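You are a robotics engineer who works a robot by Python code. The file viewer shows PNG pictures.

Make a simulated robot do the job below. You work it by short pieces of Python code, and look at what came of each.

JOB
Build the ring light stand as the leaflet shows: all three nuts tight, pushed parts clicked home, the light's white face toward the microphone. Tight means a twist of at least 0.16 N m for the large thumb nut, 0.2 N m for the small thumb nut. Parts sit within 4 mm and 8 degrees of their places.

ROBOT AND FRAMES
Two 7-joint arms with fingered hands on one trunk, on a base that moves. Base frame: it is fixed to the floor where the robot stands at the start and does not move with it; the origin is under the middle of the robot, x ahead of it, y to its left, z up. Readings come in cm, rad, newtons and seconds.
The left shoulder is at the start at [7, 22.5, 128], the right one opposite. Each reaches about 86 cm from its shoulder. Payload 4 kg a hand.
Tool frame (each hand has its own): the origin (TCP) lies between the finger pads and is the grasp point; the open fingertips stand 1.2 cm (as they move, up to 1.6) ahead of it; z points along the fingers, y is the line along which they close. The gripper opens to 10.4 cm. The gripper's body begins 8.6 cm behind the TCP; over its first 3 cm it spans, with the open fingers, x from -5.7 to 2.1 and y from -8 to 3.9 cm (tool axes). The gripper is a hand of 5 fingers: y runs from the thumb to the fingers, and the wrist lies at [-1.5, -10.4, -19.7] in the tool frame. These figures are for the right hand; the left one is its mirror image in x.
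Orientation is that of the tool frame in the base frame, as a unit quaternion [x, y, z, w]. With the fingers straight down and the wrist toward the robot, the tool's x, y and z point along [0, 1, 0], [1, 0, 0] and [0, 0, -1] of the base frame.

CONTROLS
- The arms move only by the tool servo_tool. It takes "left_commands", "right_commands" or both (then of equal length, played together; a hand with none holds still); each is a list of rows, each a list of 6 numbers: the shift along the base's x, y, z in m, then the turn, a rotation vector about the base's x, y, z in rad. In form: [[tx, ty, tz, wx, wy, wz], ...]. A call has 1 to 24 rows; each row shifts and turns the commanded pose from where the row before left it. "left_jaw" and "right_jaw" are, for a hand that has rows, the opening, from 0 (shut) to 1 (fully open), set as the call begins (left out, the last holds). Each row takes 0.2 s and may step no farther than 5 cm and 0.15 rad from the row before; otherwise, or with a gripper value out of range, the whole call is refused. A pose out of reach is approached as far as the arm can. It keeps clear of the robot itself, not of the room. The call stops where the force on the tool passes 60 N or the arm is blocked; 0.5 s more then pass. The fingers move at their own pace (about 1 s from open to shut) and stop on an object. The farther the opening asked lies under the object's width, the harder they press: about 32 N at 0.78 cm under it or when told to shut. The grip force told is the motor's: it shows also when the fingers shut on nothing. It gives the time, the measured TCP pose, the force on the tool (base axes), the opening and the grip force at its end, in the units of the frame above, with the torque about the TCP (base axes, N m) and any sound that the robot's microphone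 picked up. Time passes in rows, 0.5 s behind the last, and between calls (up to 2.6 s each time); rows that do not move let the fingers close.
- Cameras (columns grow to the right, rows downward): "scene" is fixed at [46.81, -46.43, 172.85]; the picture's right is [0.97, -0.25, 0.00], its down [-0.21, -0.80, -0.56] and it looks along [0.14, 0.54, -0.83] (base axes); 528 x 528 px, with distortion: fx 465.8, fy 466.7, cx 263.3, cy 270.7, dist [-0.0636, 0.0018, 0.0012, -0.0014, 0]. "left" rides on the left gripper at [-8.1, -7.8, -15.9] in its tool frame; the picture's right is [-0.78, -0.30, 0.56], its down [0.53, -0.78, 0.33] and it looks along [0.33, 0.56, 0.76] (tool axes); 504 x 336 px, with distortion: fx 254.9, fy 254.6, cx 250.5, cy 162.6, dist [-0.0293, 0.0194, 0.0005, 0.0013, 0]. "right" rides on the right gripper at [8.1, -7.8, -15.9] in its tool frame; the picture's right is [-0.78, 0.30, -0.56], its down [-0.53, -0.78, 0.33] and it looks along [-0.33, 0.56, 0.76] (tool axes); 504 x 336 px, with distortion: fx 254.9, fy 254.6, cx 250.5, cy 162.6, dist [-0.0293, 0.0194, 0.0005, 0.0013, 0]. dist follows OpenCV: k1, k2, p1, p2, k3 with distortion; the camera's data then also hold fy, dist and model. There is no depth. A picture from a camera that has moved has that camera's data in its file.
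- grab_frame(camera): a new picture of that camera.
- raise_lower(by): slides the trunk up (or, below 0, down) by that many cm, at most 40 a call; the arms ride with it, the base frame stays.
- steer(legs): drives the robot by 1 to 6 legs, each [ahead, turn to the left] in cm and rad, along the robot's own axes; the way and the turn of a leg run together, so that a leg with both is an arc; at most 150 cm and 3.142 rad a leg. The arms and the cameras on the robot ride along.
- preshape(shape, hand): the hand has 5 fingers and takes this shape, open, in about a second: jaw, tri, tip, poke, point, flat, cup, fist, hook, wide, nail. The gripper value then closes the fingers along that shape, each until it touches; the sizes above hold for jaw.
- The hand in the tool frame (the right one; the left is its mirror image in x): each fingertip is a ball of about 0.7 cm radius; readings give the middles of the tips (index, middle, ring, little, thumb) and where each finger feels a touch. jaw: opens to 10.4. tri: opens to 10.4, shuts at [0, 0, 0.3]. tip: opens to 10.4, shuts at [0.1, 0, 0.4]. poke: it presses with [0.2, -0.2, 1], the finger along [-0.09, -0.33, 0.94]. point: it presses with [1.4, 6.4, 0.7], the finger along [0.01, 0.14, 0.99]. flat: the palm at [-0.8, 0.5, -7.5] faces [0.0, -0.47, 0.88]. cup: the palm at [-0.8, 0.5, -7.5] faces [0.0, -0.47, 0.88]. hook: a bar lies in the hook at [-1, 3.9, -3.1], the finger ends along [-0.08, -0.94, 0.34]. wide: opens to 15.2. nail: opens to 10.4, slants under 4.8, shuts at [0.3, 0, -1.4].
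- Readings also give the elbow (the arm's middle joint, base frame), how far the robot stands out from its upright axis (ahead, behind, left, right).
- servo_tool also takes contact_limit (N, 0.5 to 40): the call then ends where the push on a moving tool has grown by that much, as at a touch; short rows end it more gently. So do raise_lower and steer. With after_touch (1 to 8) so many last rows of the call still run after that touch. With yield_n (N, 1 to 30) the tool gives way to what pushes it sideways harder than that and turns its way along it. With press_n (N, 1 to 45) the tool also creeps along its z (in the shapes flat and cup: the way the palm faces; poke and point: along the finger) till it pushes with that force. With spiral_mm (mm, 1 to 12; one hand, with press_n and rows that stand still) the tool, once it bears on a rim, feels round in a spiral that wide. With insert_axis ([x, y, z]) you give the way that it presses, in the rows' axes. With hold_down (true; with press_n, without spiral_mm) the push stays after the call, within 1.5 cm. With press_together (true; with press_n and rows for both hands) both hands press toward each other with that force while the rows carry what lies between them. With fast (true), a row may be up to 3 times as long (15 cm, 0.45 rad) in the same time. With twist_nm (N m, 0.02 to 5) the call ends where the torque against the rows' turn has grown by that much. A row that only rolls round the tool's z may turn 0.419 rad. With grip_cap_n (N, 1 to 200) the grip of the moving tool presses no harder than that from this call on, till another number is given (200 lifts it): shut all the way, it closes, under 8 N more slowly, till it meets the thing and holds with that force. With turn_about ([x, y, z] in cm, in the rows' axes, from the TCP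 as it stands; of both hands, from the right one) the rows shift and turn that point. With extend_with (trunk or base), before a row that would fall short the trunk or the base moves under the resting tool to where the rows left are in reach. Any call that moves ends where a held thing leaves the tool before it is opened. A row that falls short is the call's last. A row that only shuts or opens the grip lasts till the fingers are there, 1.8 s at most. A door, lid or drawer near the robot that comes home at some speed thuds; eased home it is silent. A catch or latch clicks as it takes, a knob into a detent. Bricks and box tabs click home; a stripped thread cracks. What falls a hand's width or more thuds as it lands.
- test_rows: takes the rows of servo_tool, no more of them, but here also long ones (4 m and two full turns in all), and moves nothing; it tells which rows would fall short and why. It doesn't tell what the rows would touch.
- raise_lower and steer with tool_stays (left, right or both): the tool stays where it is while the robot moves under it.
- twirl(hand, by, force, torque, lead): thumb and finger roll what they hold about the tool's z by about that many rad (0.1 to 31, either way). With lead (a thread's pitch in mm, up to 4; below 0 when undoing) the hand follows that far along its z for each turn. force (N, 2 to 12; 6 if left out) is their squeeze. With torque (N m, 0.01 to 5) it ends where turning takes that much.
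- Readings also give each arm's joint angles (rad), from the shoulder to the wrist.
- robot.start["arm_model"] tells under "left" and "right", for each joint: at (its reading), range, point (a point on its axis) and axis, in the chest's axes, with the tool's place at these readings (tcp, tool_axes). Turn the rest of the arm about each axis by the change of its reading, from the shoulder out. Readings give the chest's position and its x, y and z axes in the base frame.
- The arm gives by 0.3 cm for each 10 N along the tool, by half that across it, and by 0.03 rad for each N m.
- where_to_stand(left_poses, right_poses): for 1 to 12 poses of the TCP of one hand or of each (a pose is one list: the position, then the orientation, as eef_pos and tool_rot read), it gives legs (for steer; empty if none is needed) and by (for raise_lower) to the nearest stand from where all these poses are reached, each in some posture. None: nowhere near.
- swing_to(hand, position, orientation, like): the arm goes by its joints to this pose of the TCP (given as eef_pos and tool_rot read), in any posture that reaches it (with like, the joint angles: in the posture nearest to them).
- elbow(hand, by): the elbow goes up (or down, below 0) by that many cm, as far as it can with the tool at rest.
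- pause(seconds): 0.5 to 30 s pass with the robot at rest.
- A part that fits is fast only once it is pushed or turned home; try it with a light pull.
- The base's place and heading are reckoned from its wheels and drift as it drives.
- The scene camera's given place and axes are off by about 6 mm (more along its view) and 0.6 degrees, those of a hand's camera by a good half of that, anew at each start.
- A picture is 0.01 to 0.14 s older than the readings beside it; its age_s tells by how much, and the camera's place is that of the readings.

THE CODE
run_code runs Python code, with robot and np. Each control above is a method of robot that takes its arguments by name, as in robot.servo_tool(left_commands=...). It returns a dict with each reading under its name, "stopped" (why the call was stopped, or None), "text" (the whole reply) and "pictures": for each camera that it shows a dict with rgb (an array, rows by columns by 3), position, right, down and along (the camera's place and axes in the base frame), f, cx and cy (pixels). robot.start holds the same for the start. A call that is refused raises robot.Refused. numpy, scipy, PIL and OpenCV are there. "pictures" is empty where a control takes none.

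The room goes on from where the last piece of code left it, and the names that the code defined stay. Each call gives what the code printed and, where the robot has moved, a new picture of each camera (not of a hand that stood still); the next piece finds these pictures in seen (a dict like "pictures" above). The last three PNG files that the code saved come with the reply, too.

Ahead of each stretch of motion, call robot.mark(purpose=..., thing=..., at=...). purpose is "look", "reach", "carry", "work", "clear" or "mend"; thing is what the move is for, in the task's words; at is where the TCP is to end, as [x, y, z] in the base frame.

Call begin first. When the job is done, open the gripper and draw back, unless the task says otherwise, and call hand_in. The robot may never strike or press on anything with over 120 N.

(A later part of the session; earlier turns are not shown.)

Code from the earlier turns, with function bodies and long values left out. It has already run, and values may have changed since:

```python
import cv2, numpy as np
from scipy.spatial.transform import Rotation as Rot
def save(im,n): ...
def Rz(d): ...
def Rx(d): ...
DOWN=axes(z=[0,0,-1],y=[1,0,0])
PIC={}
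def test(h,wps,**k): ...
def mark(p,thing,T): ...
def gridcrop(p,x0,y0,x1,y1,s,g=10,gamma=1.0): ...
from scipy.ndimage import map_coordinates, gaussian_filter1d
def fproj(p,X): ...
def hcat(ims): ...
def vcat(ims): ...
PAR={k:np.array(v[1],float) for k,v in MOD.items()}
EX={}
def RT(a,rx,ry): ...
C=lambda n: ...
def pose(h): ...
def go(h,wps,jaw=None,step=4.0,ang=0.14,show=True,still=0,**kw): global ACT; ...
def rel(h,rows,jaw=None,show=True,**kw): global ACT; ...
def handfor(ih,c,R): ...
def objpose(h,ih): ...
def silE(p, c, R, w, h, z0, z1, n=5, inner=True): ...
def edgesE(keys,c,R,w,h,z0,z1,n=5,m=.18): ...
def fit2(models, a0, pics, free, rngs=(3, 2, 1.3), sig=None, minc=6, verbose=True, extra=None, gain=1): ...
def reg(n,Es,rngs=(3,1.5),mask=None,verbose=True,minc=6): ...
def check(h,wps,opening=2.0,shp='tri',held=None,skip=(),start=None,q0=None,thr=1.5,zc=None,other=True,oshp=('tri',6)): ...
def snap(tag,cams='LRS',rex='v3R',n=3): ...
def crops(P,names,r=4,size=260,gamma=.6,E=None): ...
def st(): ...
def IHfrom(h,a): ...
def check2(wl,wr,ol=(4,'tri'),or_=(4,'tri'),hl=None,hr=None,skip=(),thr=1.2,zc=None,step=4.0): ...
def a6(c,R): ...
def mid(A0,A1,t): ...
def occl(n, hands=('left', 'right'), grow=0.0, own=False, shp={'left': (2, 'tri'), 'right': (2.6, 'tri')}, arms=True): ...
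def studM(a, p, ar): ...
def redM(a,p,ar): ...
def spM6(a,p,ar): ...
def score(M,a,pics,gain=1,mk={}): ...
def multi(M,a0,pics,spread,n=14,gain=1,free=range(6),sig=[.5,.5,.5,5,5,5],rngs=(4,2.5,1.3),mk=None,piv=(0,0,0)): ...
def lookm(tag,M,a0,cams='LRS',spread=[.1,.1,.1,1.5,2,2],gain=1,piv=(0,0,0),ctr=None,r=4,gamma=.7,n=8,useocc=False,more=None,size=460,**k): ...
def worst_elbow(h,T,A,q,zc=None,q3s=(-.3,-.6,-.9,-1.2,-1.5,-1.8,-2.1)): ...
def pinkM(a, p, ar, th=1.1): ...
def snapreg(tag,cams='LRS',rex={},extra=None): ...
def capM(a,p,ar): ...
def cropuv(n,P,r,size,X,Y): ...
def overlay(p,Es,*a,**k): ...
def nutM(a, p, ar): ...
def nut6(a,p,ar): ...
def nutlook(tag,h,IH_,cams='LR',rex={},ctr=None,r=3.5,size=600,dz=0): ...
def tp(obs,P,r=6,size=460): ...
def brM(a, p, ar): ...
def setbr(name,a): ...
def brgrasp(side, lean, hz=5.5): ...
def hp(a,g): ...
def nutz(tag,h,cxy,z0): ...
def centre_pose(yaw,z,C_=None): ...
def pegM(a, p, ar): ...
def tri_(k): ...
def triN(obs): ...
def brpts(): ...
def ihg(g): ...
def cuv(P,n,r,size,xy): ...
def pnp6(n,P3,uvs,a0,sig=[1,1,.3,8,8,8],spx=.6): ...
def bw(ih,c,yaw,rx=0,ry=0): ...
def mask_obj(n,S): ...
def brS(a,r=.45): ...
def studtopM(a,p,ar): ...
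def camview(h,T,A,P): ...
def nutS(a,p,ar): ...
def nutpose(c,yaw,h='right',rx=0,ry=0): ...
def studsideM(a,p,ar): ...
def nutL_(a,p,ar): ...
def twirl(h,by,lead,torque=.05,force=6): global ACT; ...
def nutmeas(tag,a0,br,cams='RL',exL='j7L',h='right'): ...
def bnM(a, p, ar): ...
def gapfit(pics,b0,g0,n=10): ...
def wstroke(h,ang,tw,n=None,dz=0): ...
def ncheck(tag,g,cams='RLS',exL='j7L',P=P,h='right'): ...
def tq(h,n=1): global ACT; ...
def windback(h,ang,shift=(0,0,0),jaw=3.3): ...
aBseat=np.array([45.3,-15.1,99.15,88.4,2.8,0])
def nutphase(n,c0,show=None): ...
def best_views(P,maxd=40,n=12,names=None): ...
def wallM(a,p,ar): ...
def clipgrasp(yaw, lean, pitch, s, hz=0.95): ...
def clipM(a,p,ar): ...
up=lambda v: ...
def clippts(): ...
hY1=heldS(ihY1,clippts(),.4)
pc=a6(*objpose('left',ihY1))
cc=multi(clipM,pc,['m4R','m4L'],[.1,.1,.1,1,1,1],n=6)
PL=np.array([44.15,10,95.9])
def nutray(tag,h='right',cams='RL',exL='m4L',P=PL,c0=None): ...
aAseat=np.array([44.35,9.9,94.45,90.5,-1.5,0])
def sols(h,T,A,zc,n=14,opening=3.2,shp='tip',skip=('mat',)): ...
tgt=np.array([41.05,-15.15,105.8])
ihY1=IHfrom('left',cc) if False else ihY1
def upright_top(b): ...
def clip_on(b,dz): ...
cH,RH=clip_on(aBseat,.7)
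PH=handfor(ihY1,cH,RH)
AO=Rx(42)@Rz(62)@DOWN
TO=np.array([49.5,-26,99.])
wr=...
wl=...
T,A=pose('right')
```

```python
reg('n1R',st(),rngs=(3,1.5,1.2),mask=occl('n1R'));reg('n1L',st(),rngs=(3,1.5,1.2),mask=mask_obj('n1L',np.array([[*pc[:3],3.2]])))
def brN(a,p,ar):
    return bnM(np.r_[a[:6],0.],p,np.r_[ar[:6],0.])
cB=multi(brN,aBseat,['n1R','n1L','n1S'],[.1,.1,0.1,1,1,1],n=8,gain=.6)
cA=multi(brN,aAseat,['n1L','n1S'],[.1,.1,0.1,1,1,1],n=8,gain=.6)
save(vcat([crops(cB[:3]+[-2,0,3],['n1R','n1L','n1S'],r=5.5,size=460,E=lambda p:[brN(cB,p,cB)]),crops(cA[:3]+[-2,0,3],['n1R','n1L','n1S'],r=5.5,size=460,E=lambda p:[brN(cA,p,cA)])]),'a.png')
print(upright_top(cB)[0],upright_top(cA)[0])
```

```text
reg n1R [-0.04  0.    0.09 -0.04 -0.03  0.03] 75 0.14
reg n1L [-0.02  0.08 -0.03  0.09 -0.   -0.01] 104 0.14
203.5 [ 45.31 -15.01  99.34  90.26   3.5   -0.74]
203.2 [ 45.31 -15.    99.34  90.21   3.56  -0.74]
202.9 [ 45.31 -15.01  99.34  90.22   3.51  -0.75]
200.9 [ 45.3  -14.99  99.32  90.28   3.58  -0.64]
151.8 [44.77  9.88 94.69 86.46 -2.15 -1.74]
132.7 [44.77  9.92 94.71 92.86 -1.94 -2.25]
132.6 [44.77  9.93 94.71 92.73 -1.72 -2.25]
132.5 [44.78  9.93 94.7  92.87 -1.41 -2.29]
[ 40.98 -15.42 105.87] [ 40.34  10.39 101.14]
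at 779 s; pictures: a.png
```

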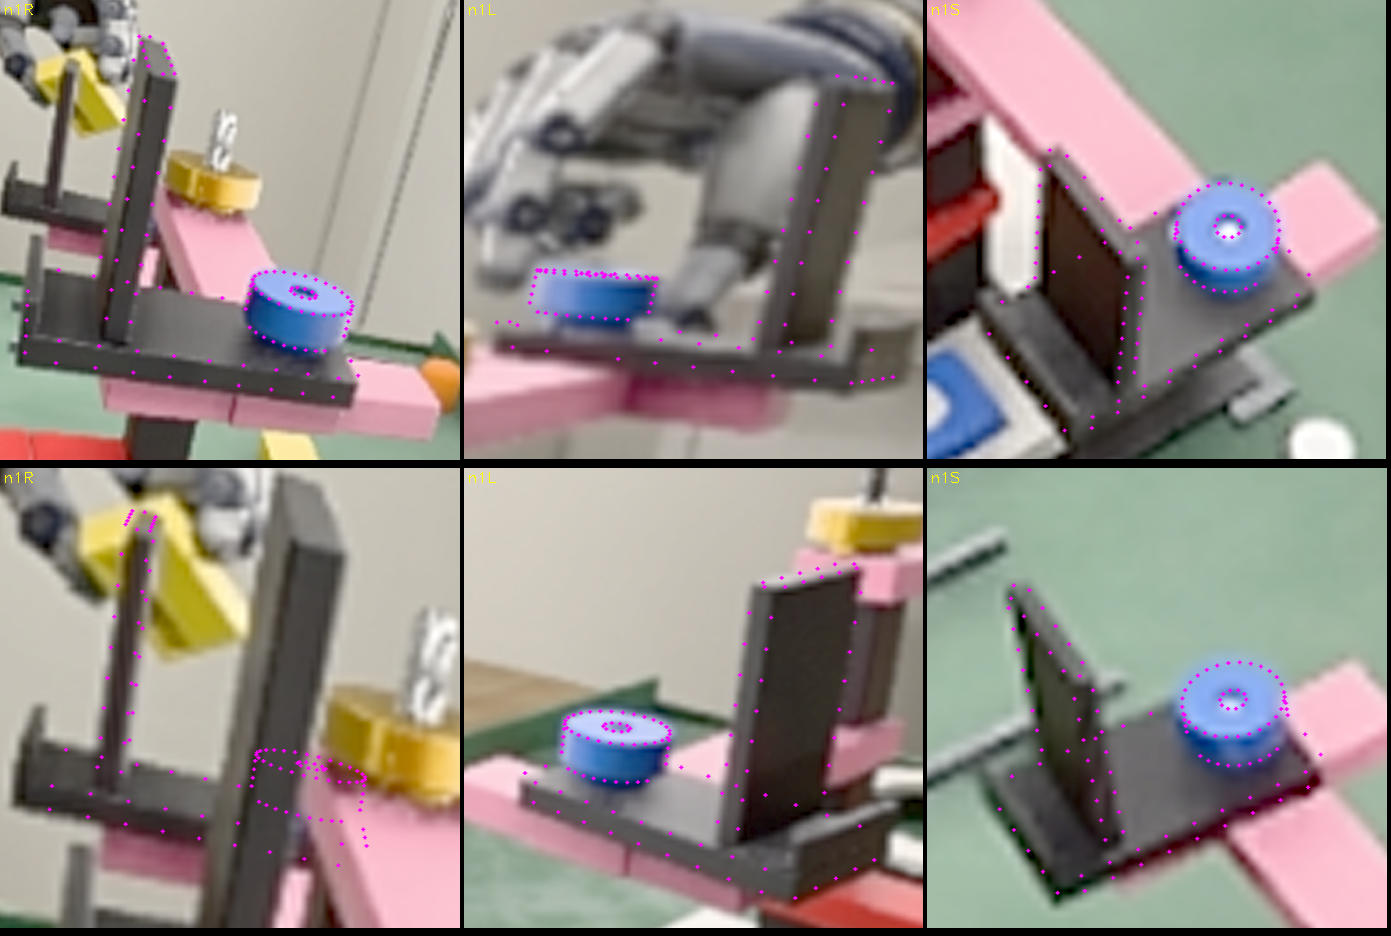

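```python
print(PAR['whiteF'])
aBseat=cB.copy();aAseat=cA.copy();setbr('brB',np.r_[cB[:4],0,0]);setbr('brA',np.r_[cA[:4],0,0])
ihY1=IHfrom('left',fit2(clipM,a6(*objpose('left',ihY1)),['n1L'],range(6),rngs=(3,2,1.3),sig=[.1,.1,.1,2,2,2],extra={'n1L':None}) ) if False else ihY1
cH,RH=clip_on(aBseat,.7);PH=handfor(ihY1,cH,RH)
wl=[handfor(ihY1,[41,25,103],Rx(-48)@Rz(-55)),handfor(ihY1,[40,17,109],Rx(-25)@Rz(-95)),handfor(ihY1,[39.5,0,110.5],Rx(-5)@Rz(-150)),(PH[0]+[0,1.5,2.6],PH[1]),(PH[0]+[0,0,1.2],PH[1],1.5),(PH[0],PH[1],1.)]
check('left',wl,2.9,'tip',held=hY1,skip=('mat',),oshp=('tip',3.6),thr=2.5)
mark('carry','yellow clip',PH[0])
r=go('left',wl)
snap('n2','LRS',rex=None,n=4);EX['n2R']=EX['n1R'];EX['n2L']=np.zeros(6)
pc=a6(*objpose('left',ihY1));print(pc)
save(crops(cH,['n2L','n2R','n2S'],r=4.5,size=460,E=lambda p:[brN(cB,p,cB),clipM(pc,p,pc)]),'a.png')
```

```text
[ 44.73  -2.48  83.85 -89.69  12.43   3.16   3.82  -3.21   3.1    4.48  -0.02  -0.25]
left n 36 ik err 0.00 q [ 1.11 -0.24 -1.16  0.96  1.63 -1.9  -1.94] margin 0.07 j 6 other arm 11.7 elbow [ 35.98  12.67 124.21]
    brBu 0.5 at 35 [0.6, -1.2, 1.2]
t 785.5 stopped: None | chest z 137.47
  left [ 40.36 -14.74 108.16] y [-1.   -0.    0.08] z [-0.08 -0.13 -0.99] F [ 0.36  0.4  -0.3 ] M [-0.    0.02  0.02] w 2.26 g 9.1 
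    q [ 1.32 -0.19 -1.52  0.96  2.03 -1.69 -2.  ]
  > left_touch: [[0.04, 1.33, 0.35], -, -, -, [0.06, -1.4, 0.31]]
  > left joints allow a turn about the tool's z of: [0.524, -4.538]
[  40.37  -15.43  106.63 -179.73    3.49   -0.72]
at 785 s; pictures: scene, left, a.png
```

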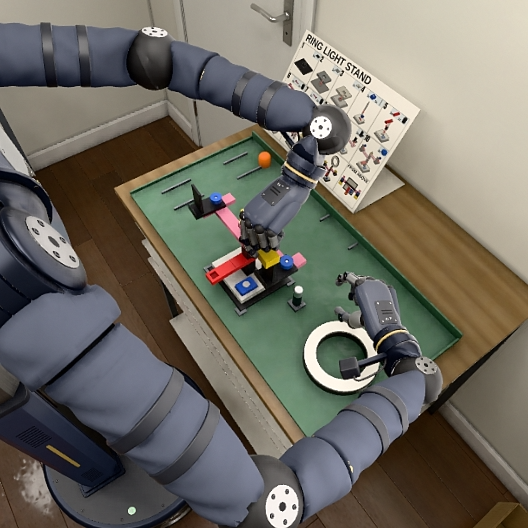

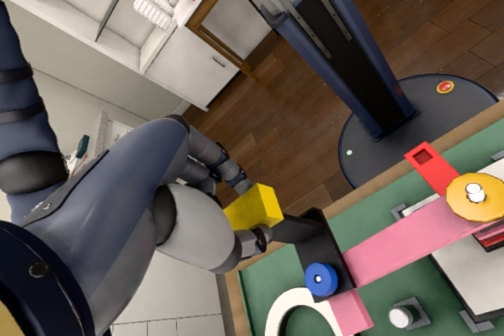

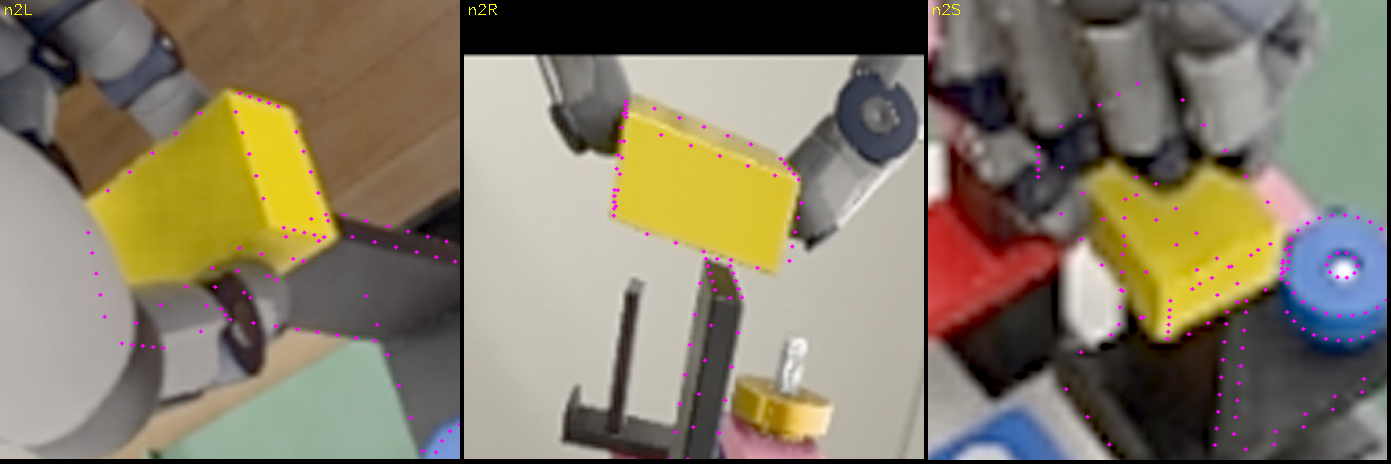

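```python
def upM(a,p,ar,w=3.5,t=.5,L=3.5):
    # origin: middle of the upright's top face; local y across its thickness
    R=RT(*a[3:6]);Rr=RT(*ar[3:6]);k=[kk for kk in silE(p,ar[:3],Rr,w,t,-L,0,inner=True) if kk[0]==2 or kk[2]==1]
    return np.vstack([edgesE([kk],a[:3],R,w,t,-L,0,n=(10 if kk[0]==2 else 6 if kk[0]==0 else 2),m=(.08 if kk[0]!=1 else .3)) for kk in k])
def clipfit(tag,b,pc,cams='LRS',h='left',regown=True):
    k=h[0].upper();clS=np.array([[*pc[:3]+RT(*pc[3:6])@[x,y,.8],1.15] for x in(-.6,.6) for y in(-1.4,0,1.4)])
    if regown:
        for it in range(2):reg(tag+k,st()+[brN(b,C(tag+k),b)]*2,rngs=(3,1.5,1.2),mask=mask_obj(tag+k,clS),verbose=bool(it))
    pics=[tag+c for c in cams];mk={n:occl(n,shp={'left':(2.9,'tip'),'right':(2.9,'tip')}) for n in pics if n[-1]=='S'}
    c=multi(clipM,pc,pics,[.1,.1,.1,1.5,1.5,1.5],n=8,mk=mk)
    u0,R=upright_top(b);u=multi(upM,a6(u0,R),[n for n in pics if n[-1]!='S'],[.04,.04,.04,.5,.5,.5],n=5,gain=.6,sig=[.2,.2,.2,1,1,1],mk={n:mask_obj(n,clS) for n in pics if n[-1]==k})
    Rc=RT(*c[3:6]);slot=c[:3]+Rc@[-.61,0,0];Ru=RT(*u[3:6])@Rz(90);d=u[:3]-slot
    print('upright - slot, W',d.round(2),' along upright axis',(d-Ru[:,2]*(d@Ru[:,2])).round(2),' turn needed',np.degrees(Rot.from_matrix(Ru@Rc.T).as_rotvec()).round(1))
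    save(crops(u[:3]+[0,0,.8],pics,r=3.4,size=460,E=lambda p:[upM(u,p,u),clipM(c,p,c)]),'a.png');return c,u
c,u=clipfit('n2',cB,pc)
```

```text
reg n2L [ 0.09  0.16 -0.15 -0.1   0.18  0.06] 215 0.29
63.3 [  40.37  -15.23  106.69 -181.91    4.13    1.1 ]
63.0 [  40.37  -15.22  106.69 -181.94    4.14    1.35]
63.0 [  40.37  -15.22  106.69 -181.97    4.15    1.28]
62.6 [  40.37  -15.22  106.69 -181.93    4.14    1.2 ]
56.2 [ 40.96 -15.5  105.78  89.62   3.66  -0.26]
56.2 [ 40.96 -15.5  105.78  89.64   3.68  -0.29]
56.1 [ 40.97 -15.49 105.78  89.53   3.69  -0.17]
56.1 [ 40.97 -15.48 105.78  89.48   3.65  -0.24]
upright - slot, W [-0.02 -0.25 -0.89]  along upright axis [-0.02 -0.31 -0.02]  turn needed [-0.5 -1.5  1.4]
at 785 s; pictures: a.png
```

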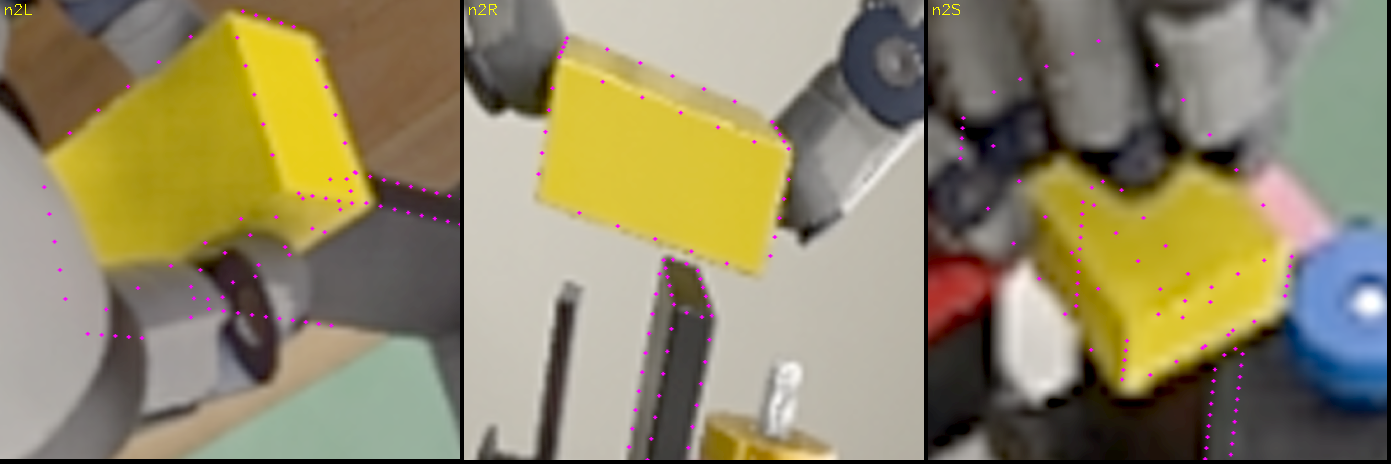

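```python
def upM2(a,p,ar):
    R=RT(*a[3:6]);Rr=RT(*ar[3:6]);L=4.5;k=[kk for kk in silE(p,ar[:3],Rr,ar[6],ar[7],-L,0,inner=True) if kk[0]==2 or kk[2]==1]
    return np.vstack([edgesE([kk],a[:3],R,a[6],a[7],-L,0,n=(10 if kk[0]==2 else 6 if kk[0]==0 else 2),m=(.08 if kk[0]!=1 else .3)) for kk in k])
for t0 in(.5,.6,.68):
    u2=fit2(upM2,np.r_[u[:3]+[-(t0-.5)/2,0,0],u[3:6],3.5,t0],['n1R','n1L','n1S'],range(8),rngs=(1.5,1.2),sig=[.2,.2,.2,1,1,1,.2,.2],gain=.6,minc=3)
save(hcat([crops(u[:3]+[0,0,-.3],['n1R','n2R'],r=1.8,size=680,gamma=.5,E=lambda p:[upM2(u2,p,u2)])]),'a.png')
```

```text
fit [ 41.02 -15.41 105.79  89.18   3.11  -0.37   3.52   0.53] n [44, 36, 43] med [0.19, 0.6, 0.11]
fit [ 40.99 -15.48 105.82  89.93   3.12  -0.32   3.4    0.54] n [44, 34, 43] med [0.15, 0.27, 0.12]
fit [ 40.97 -15.49 105.81  90.1    3.33  -0.4    3.39   0.58] n [28, 31, 44] med [0.16, 0.22, 0.2]
at 785 s; pictures: a.png
```

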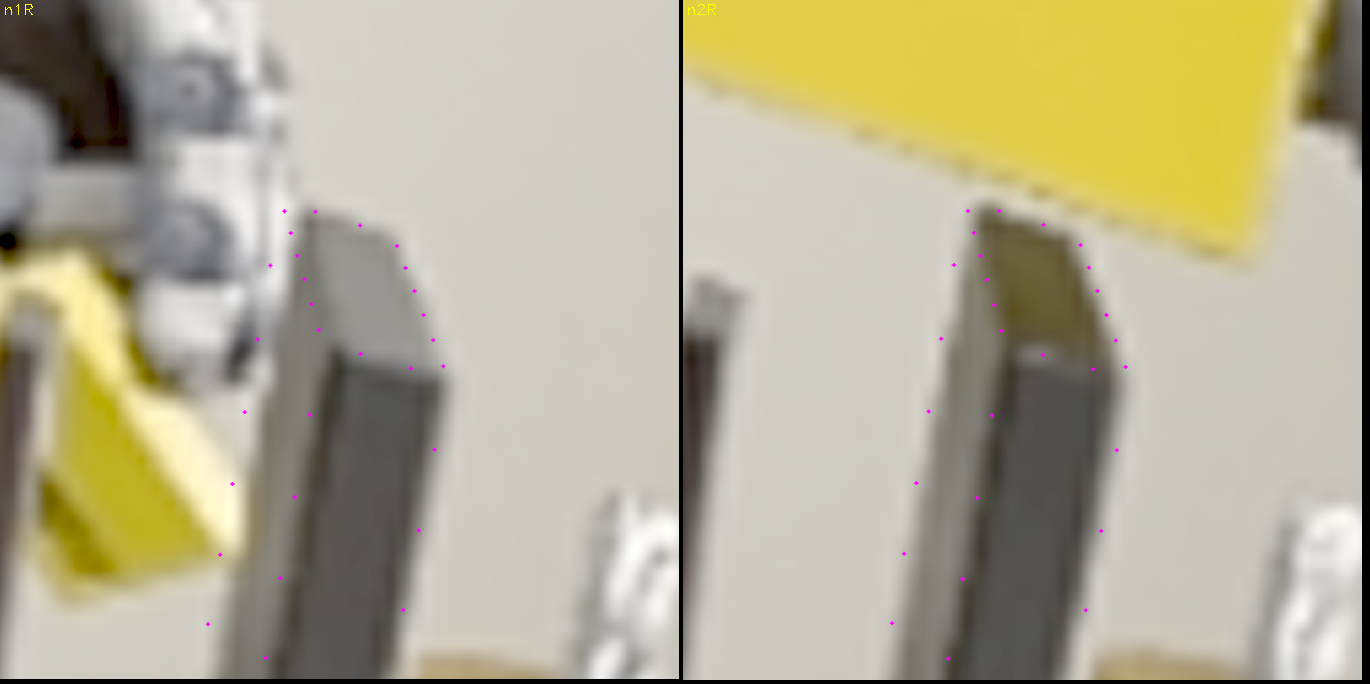

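```python
def slotmove(h,c,u,gap,n=3,**kw):
    Rc=RT(*c[3:6]);slot=c[:3]+Rc@[-.61,0,0];Ru=RT(*u[3:6])@Rz(90);d=u[:3]+Ru[:,2]*gap-slot;w=Rot.from_matrix(Ru@Rc.T).as_rotvec()
    return rel(h,[[*(d/n),*(w/n)]]*n,turn_about=slot-pose(h)[0],**kw),a6(u[:3]+Ru@[.61,0,gap],Ru)
mark('carry','yellow clip',pose('left')[0]+[0,-.3,-.7])
r,pc=slotmove('left',c,u,.25,contact_limit=3)
snap('n3','LRS',rex=None,n=4);EX['n3R']=EX['n1R'];EX['n3L']=EX['n2L'].copy()
c,u=clipfit('n3',cB,pc)
```

```text
t 787.0 stopped: None | chest z 137.44
  left [ 40.3  -15.02 107.54] y [-1.   -0.03  0.06] z [-0.05 -0.15 -0.99] F [0.38 1.03 0.  ] M [-0.01  0.04 -0.03] w 2.27 g 9.1 
    q [ 1.3  -0.17 -1.52  1.01  2.   -1.64 -1.97]
  > left_touch: [[-0.01, 1.46, 0.4], -, -, -, [0.06, -1.37, 0.3]]
  > left joints allow a turn about the tool's z of: [0.698, -4.538]
reg n3L [-0.08  0.13 -0.23 -0.11  0.15  0.08] 212 0.37
64.0 [ 40.21 -15.5  105.98 180.59   4.3    0.35]
63.2 [ 40.21 -15.52 105.99 179.8    3.82   0.4 ]
58.3 [ 40.22 -15.53 105.99 179.41   3.74   0.04]
58.2 [ 40.22 -15.53 105.99 179.56   3.75   0.11]
42.4 [ 41.01 -15.43 105.82  89.46   3.85  -0.3 ]
42.4 [ 41.01 -15.42 105.81  89.5    3.5   -0.26]
42.3 [ 41.01 -15.43 105.81  89.49   3.53  -0.31]
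42.3 [ 41.01 -15.43 105.81  89.51   3.56  -0.35]
upright - slot, W [ 0.19  0.06 -0.15]  along upright axis [0.19 0.05 0.  ]  turn needed [-0.5 -0.6 -1.2]
at 787 s; pictures: scene, left, a.png
```

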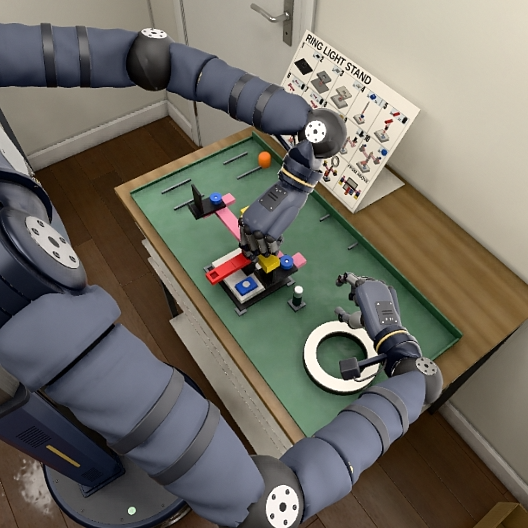

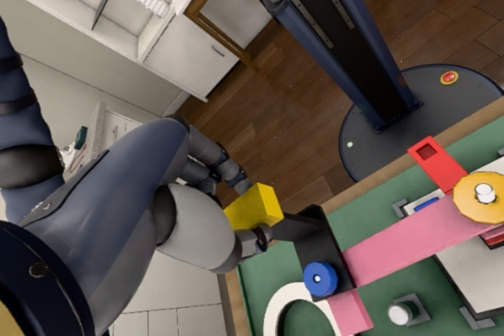

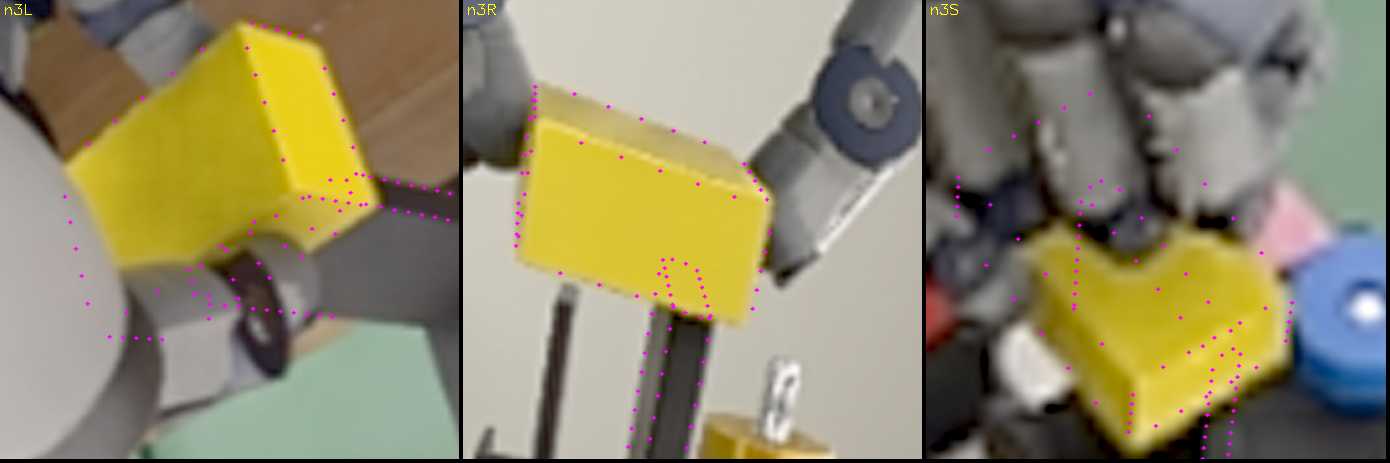

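```python
c_=c.copy();c_[3]=180.0
r=rel('left',[[.18,.03,0,-.004,-.006,-.008]],turn_about=c[:3]+[.6,0,0]-pose('left')[0],contact_limit=3)
pc=c.copy();pc[:3]+=[.18,.03,0];pc[3]=179.7
snap('n4','LRS',rex=None,n=4);EX['n4R']=EX['n1R'];EX['n4L']=EX['n3L'].copy()
c,u=clipfit('n4',cB,pc)
```

```text
t 787.5 stopped: None | chest z 137.44
  left [ 40.44 -14.99 107.52] y [-1.   -0.02  0.05] z [-0.05 -0.15 -0.99] F [-0.71  0.68  0.3 ] M [-0.01 -0.01 -0.01] w 2.27 g 9.8 
    q [ 1.31 -0.17 -1.52  1.    2.   -1.64 -1.98]
  > left_touch: [[0.04, 1.42, 0.44], -, -, -, [0.05, -1.41, 0.31]]
  > left joints allow a turn about the tool's z of: [0.698, -4.538]
reg n4L [-0.1   0.15 -0.14 -0.19  0.06  0.03] 211 0.36
67.2 [ 40.37 -15.47 105.99 180.9    3.93  -0.38]
67.0 [ 40.37 -15.48 105.99 180.38   3.95  -0.29]
67.0 [ 40.37 -15.48 105.99 180.37   3.96  -0.25]
67.0 [ 40.36 -15.48 105.99 180.35   3.93  -0.19]
45.4 [ 41.05 -15.34 105.78  89.63   3.37  -0.5 ]
45.4 [ 41.05 -15.34 105.78  89.63   3.34  -0.43]
44.3 [ 41.05 -15.34 105.78  89.65   3.41  -0.54]
44.2 [ 41.05 -15.34 105.79  89.52   3.61  -0.52]
upright - slot, W [ 0.07  0.13 -0.21]  along upright axis [0.07 0.11 0.01]  turn needed [-0.6 -0.  -1.3]
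at 788 s; pictures: scene, a.png
```

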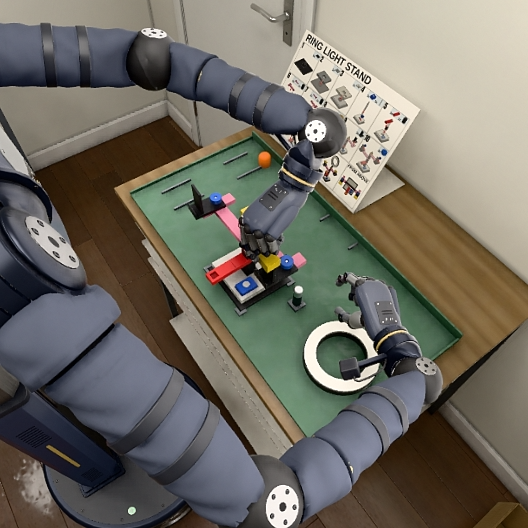

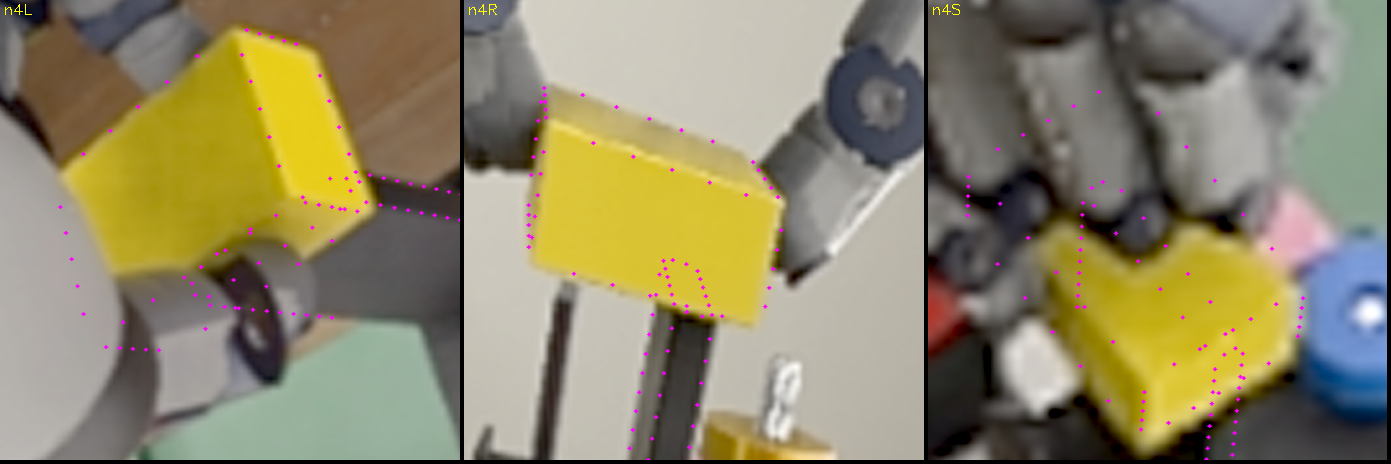

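```python
mark('work','yellow clip',pose('left')[0]+[.06,.15,-1.2])
z0=pose('left')[0].copy()
r=rel('left',[[.06,.07,0,0,0,-.012],[0,0,0]]+[[0,.009,-.15]]*9,turn_about=c[:3]+[.6,0,0]-pose('left')[0],contact_limit=3)
print(pose('left')[0]-z0)
pc=c.copy();pc[:3]+=pose('left')[0]-z0
snap('n5','LRS',rex=None,n=4);EX['n5R']=EX['n1R'];EX['n5L']=EX['n4L'].copy()
c=multi(clipM,pc,['n5R','n5S'],[.1,.1,.1,1.5,1.5,1.5],n=6,mk={'n5S':occl('n5S')})
b=multi(brN,cB,['n5R','n5S'],[.1,.1,.15,1,1,1],n=6,gain=.6,mk={n:mask_obj(n,np.array([[*pc[:3]+[0,y,.8],1.7] for y in(-1,0,1)])) for n in('n5R','n5S')})
print('depth',upright_top(b)[0]-(c[:3]+RT(*c[3:6])@[-.61,0,0]))
save(crops(u[:3]+[0,0,-1],['n5L','n5R','n5S'],r=5,size=460,E=lambda p:[brN(b,p,b),clipM(c,p,c)]),'a.png')
```

```text
t 790.1 stopped: None | chest z 137.44
  left [ 40.49 -14.89 106.19] y [-1.   -0.01  0.05] z [-0.05 -0.15 -0.99] F [ 0.4  -0.36  2.1 ] M [-0.05 -0.01 -0.02] w 2.3 g 8.7 
    q [ 1.28 -0.18 -1.53  0.98  1.98 -1.64 -2.02]
  > left_touch: [[-0.07, 1.4, 0.4], -, -, -, [0.02, -1.33, 0.33]]
  > left joints allow a turn about the tool's z of: [0.698, -4.538]
[ 0.05  0.11 -1.32]
46.2 [ 40.48 -15.36 104.81 179.33   3.06   0.1 ]
45.9 [ 40.47 -15.36 104.81 179.57   2.95  -0.03]
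45.9 [ 40.47 -15.36 104.81 179.59   2.95  -0.01]
45.9 [ 40.47 -15.36 104.81 179.62   2.99   0.02]
116.1 [ 45.25 -15.24  99.37  90.41   3.15  -0.67]
116.1 [ 45.25 -15.24  99.37  90.41   3.13  -0.67]
116.1 [ 45.25 -15.24  99.37  90.4    3.13  -0.67]
116.0 [ 45.24 -15.24  99.37  90.44   3.11  -0.64]
depth [-0.15 -0.27  1.1 ]
at 790 s; pictures: scene, left, a.png
```

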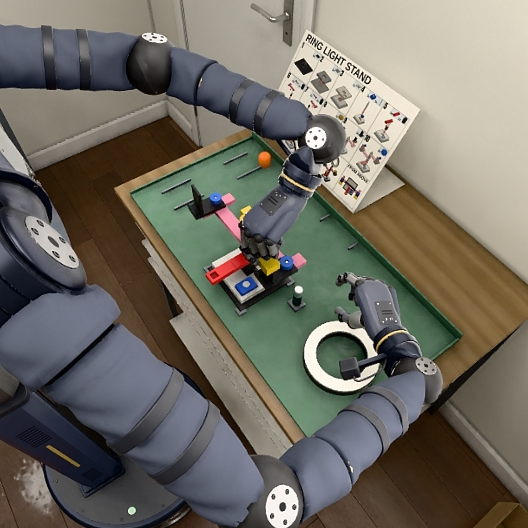

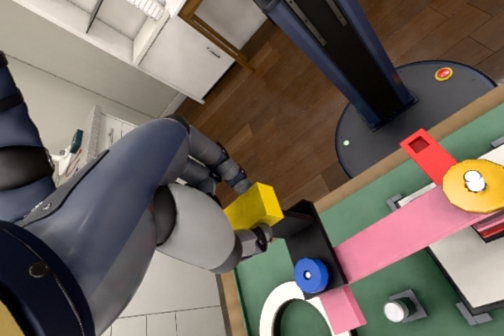

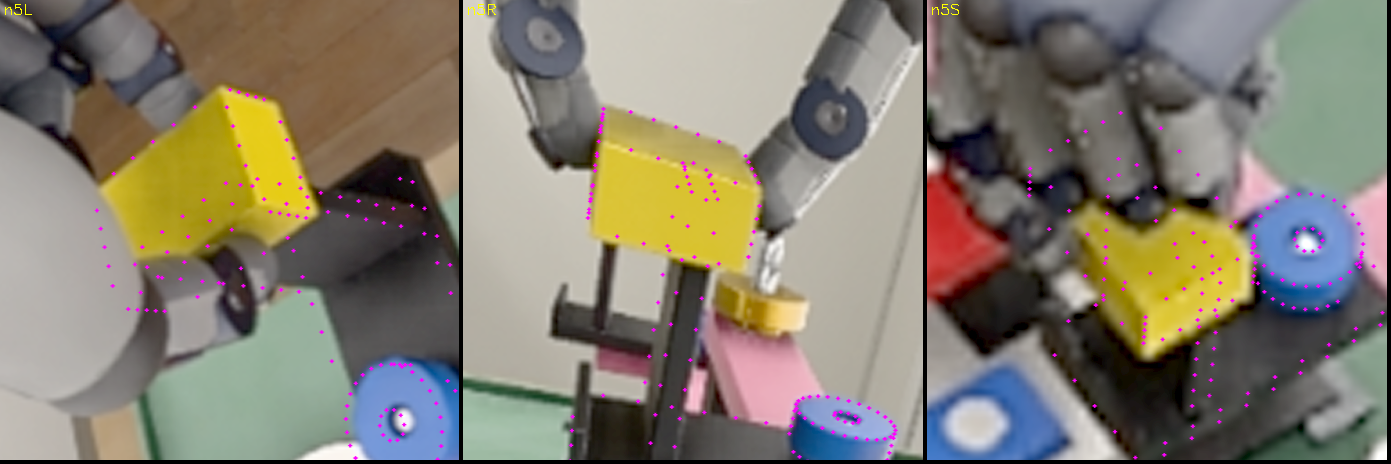

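```python
z0=pose('left')[0].copy()
r=rel('left',[[0,0,0]],jaw=0.0,grip_cap_n=14,show=False)
r=rel('left',[[0,.005,-.08]]*10,contact_limit=7)
print(pose('left')[0]-z0,r.get('heard'))
def clipstate(tag,pc,b0,cams='RS',exR='n1R'):
    snap(tag,'LRS',rex=None,n=4);EX[tag+'R']=EX[exR];pics=[tag+k for k in cams]
    c=multi(clipM,pc,pics,[.1,.1,.1,1.5,1.5,1.5],n=6,mk={tag+'S':occl(tag+'S')})
    b=multi(brN,b0,pics,[.1,.1,.15,1,1,1],n=6,gain=.6,mk={n:mask_obj(n,np.array([[*pc[:3]+[0,y,.8],1.7] for y in(-1,0,1)])) for n in pics})
    print('depth',upright_top(b)[0]-(c[:3]+RT(*c[3:6])@[-.61,0,0]))
    save(crops(upright_top(b)[0]+[0,0,-1],pics,r=5,size=460,E=lambda p:[brN(b,p,b),clipM(c,p,c)]),'a.png');return c,b
pc=c.copy();pc[:3]+=pose('left')[0]-z0
c,b=clipstate('n6',pc,b)
save(hcat([gridcrop(C(n),30,130,210,280,3.5,gamma=.7) for n in('n1R','n6R')]),'b.png')
```

```text
t 793.0 stopped: None | chest z 137.44
  left [ 40.47 -14.9  105.46] y [-1.   -0.01  0.05] z [-0.05 -0.15 -0.99] F [-0.78 -2.16  2.2 ] M [-0.01  0.04  0.02] w 2.17 g 13.5 
    q [ 1.27 -0.18 -1.54  0.97  1.97 -1.64 -2.03]
  > left_touch: [[-0.03, 1.5, 0.41], -, -, -, [0.16, -1.28, 0.32]]
  > left joints allow a turn about the tool's z of: [0.524, -4.538]
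  > heard: snap, pop
[-0.02 -0.02 -0.74] snap, pop
49.8 [ 40.39 -15.46 104.04 179.57   6.25   0.01]
41.8 [ 40.4  -15.46 104.05 179.43   6.16  -0.35]
41.7 [ 40.4  -15.46 104.05 179.49   6.22  -0.49]
41.6 [ 40.4  -15.47 104.05 179.54   6.15  -0.72]
89.7 [ 45.24 -15.25  98.87  88.48   2.25   0.73]
89.2 [ 45.24 -15.25  98.87  88.64   1.87   0.54]
73.2 [ 45.24 -15.33  98.95  88.92  -1.36   0.52]
70.5 [ 45.18 -15.38  98.95  87.    -0.58   0.42]
depth [0.09 0.07 1.47]
at 795 s; pictures: scene, left, a.png, b.png
```

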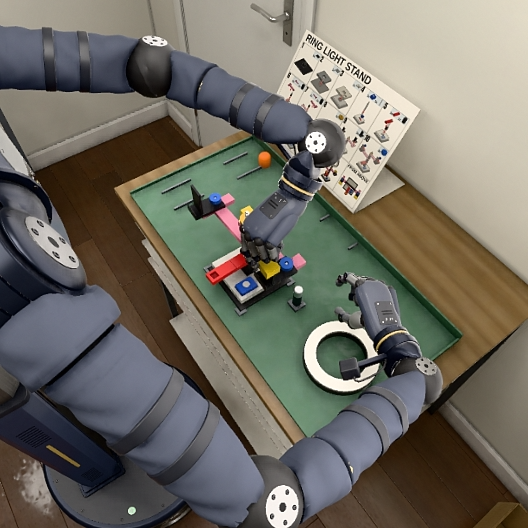

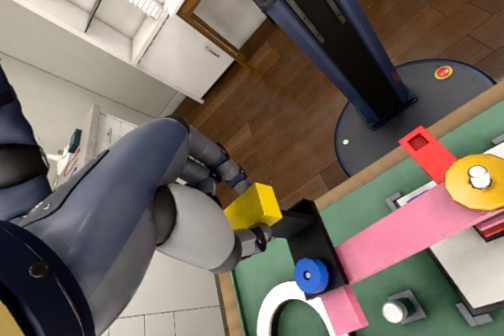

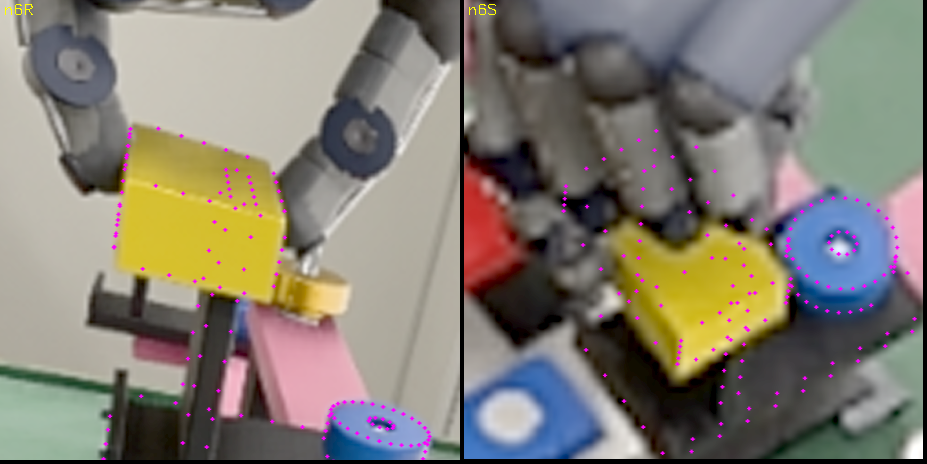

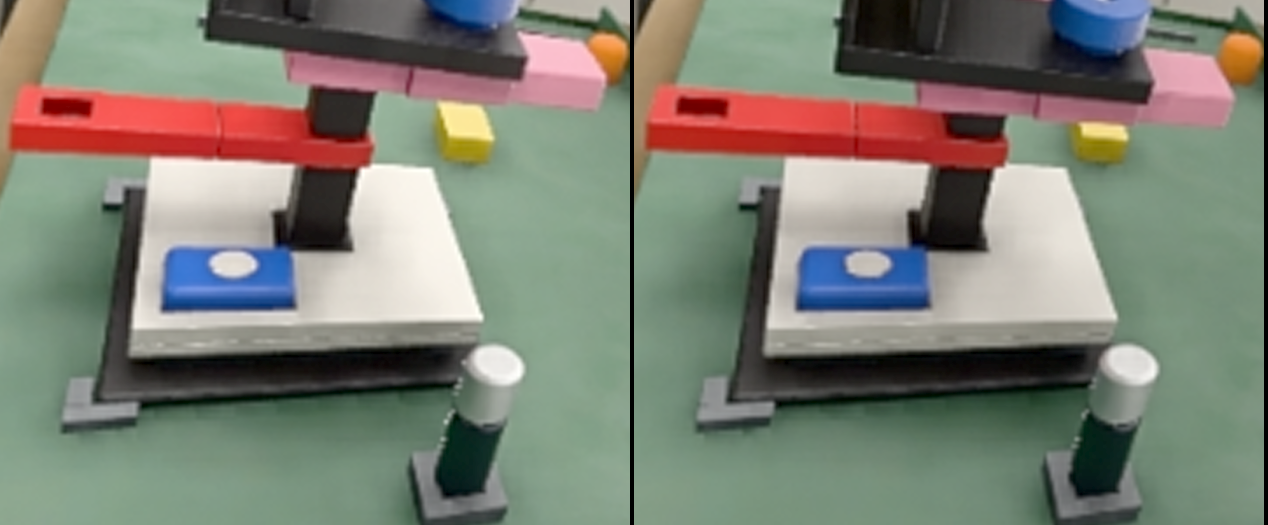

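```python
mark('work','yellow clip',pose('left')[0]+[0,0,1.2])
z0=pose('left')[0].copy()
r=rel('left',[[0,0,.12]]*5,grip_cap_n=9,jaw=0.0);print(r.get('heard'))
r=rel('left',[[0,0,.12]]*6+[[0,0,0]]*3,contact_limit=3);print(r.get('heard'),pose('left')[0]-z0)
pc=c.copy();pc[:3]+=pose('left')[0]-z0;pc[4]=3.5
b0=cB.copy();b0[2]+=.2
c,b=clipstate('n7',pc,b0)
save(hcat([gridcrop(C(n),30,30,210,280,2.5,gamma=.7) for n in('n1R','n6R','n7R')]),'b.png')
```

```text
t 796.2 stopped: None | chest z 137.44
  left [ 40.45 -14.86 106.05] y [-1.   -0.01  0.05] z [-0.05 -0.15 -0.99] F [-0.55 -1.5   0.9 ] M [-0.   -0.04 -0.01] w 2.18 g 8.5 
    q [ 1.28 -0.18 -1.53  0.98  1.97 -1.64 -2.02]
  > left_touch: [[-0.06, 1.38, 0.29], -, -, -, [-0.02, -1.41, 0.27]]
  > left joints allow a turn about the tool's z of: [0.698, -4.538]
None
t 798.2 stopped: None | chest z 137.44
  left [ 40.45 -14.85 106.75] y [-1.   -0.01  0.05] z [-0.05 -0.15 -0.99] F [-0.6   0.11 -1.  ] M [-0.01  0.05 -0.04] w 2.18 g 9.2 
    q [ 1.29 -0.18 -1.52  0.99  1.98 -1.65 -2.  ]
  > left_mean force: [-0.17, 0.79, -1.1]
  > left_touch: [[0.03, 1.36, 0.3], -, -, -, [-0.07, -1.41, 0.29]]
  > right_mean force: [0.03, -0.2, 0.16]
  > left joints allow a turn about the tool's z of: [0.698, -4.538]
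None [-0.01  0.05  1.29]
45.7 [ 40.51 -15.41 105.27 179.36   1.97   1.62]
45.6 [ 40.51 -15.4  105.28 179.64   2.02   1.36]
45.6 [ 40.51 -15.4  105.28 179.66   2.01   1.37]
45.6 [ 40.52 -15.42 105.27 178.92   1.99   1.71]
118.8 [ 45.22 -15.3   99.83  90.9    1.97   0.2 ]
118.7 [ 45.21 -15.3   99.84  91.02   1.94   0.3 ]
118.7 [ 45.22 -15.3   99.84  90.92   1.97   0.2 ]
118.7 [ 45.22 -15.29  99.83  90.86   2.01   0.21]
depth [-0.12 -0.18  1.19]
at 798 s; pictures: scene, left, a.png, b.png
```

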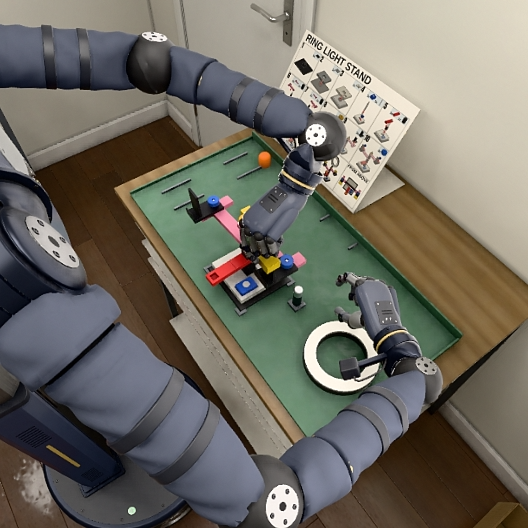

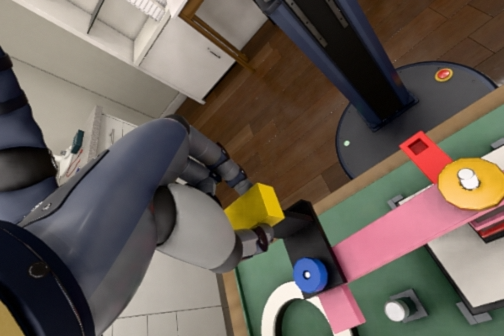

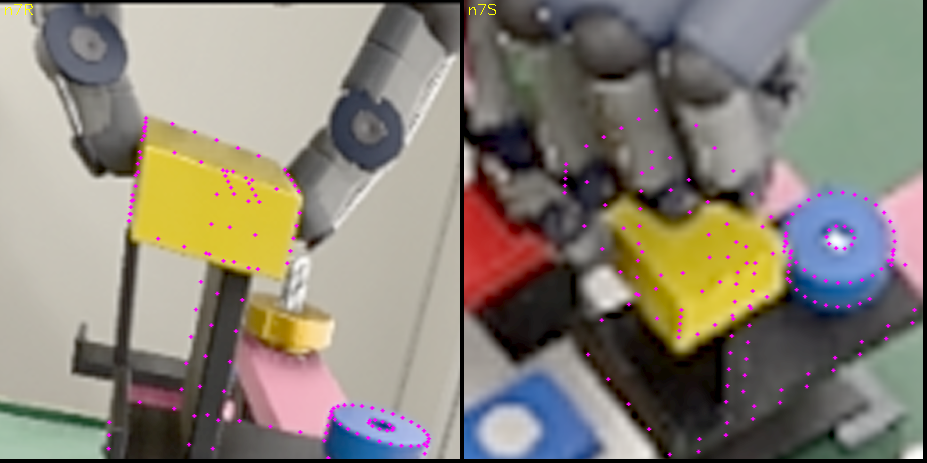

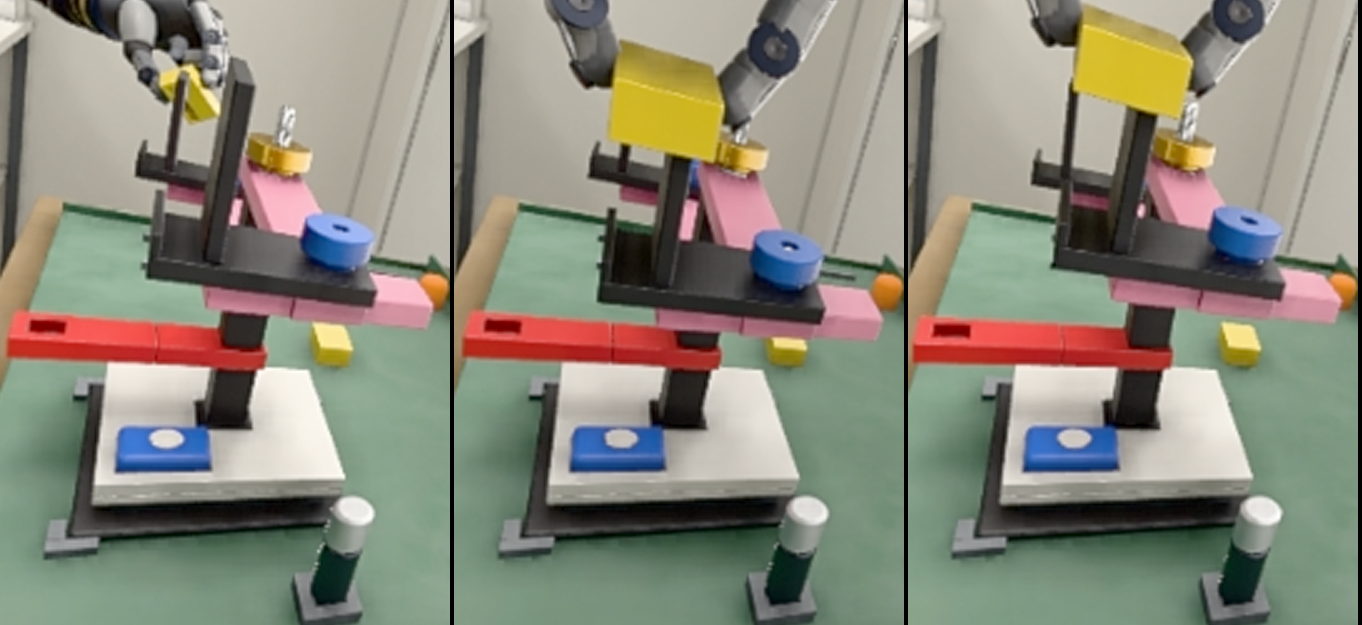

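```python
z0=pose('left')[0].copy()
r=rel('left',[[0,0,.1]]*7+[[0,0,0]]*3,contact_limit=2.5);print(r.get('heard'),pose('left')[0]-z0)
pc=c.copy();pc[:3]+=pose('left')[0]-z0
b0=b.copy();b0[2]+=.1
c,b=clipstate('n8',pc,b0)
save(hcat([gridcrop(C(n),30,30,210,280,2.5,gamma=.7) for n in('n5R','n7R','n8R')]),'b.png')
```

```text
t 800.4 stopped: None | chest z 137.44
  left [ 40.46 -14.83 107.42] y [-1.   -0.01  0.05] z [-0.05 -0.15 -0.99] F [-0.13  1.11 -2.2 ] M [-0.03  0.   -0.02] w 2.25 g 8.7 
    q [ 1.29 -0.17 -1.51  1.    1.98 -1.66 -2.  ]
  > left_mean force: [-0.4, 0.97, -2.34]
  > left_touch: [[0.04, 1.41, 0.35], -, -, -, [0.02, -1.38, 0.34]]
  > right_mean force: [0.39, 0.21, 0.04]
  > left joints allow a turn about the tool's z of: [0.698, -4.538]
None [0.01 0.02 0.67]
49.4 [ 40.54 -15.4  105.94 179.62  -0.65   0.96]
49.4 [ 40.54 -15.4  105.94 179.62  -0.65   0.93]
49.4 [ 40.54 -15.4  105.94 179.58  -0.66   0.96]
49.3 [ 40.54 -15.4  105.94 179.55  -0.65   0.98]
97.5 [ 45.2  -15.41 100.08  90.89  -3.51   1.97]
96.5 [ 45.21 -15.4  100.07  90.93  -3.45   1.63]
96.4 [ 45.21 -15.4  100.07  90.95  -3.42   1.64]
92.9 [ 45.18 -15.21  99.87  90.11   9.46   0.95]
depth [0.04 0.34 0.88]
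at 800 s; pictures: scene, left, a.png, b.png
```

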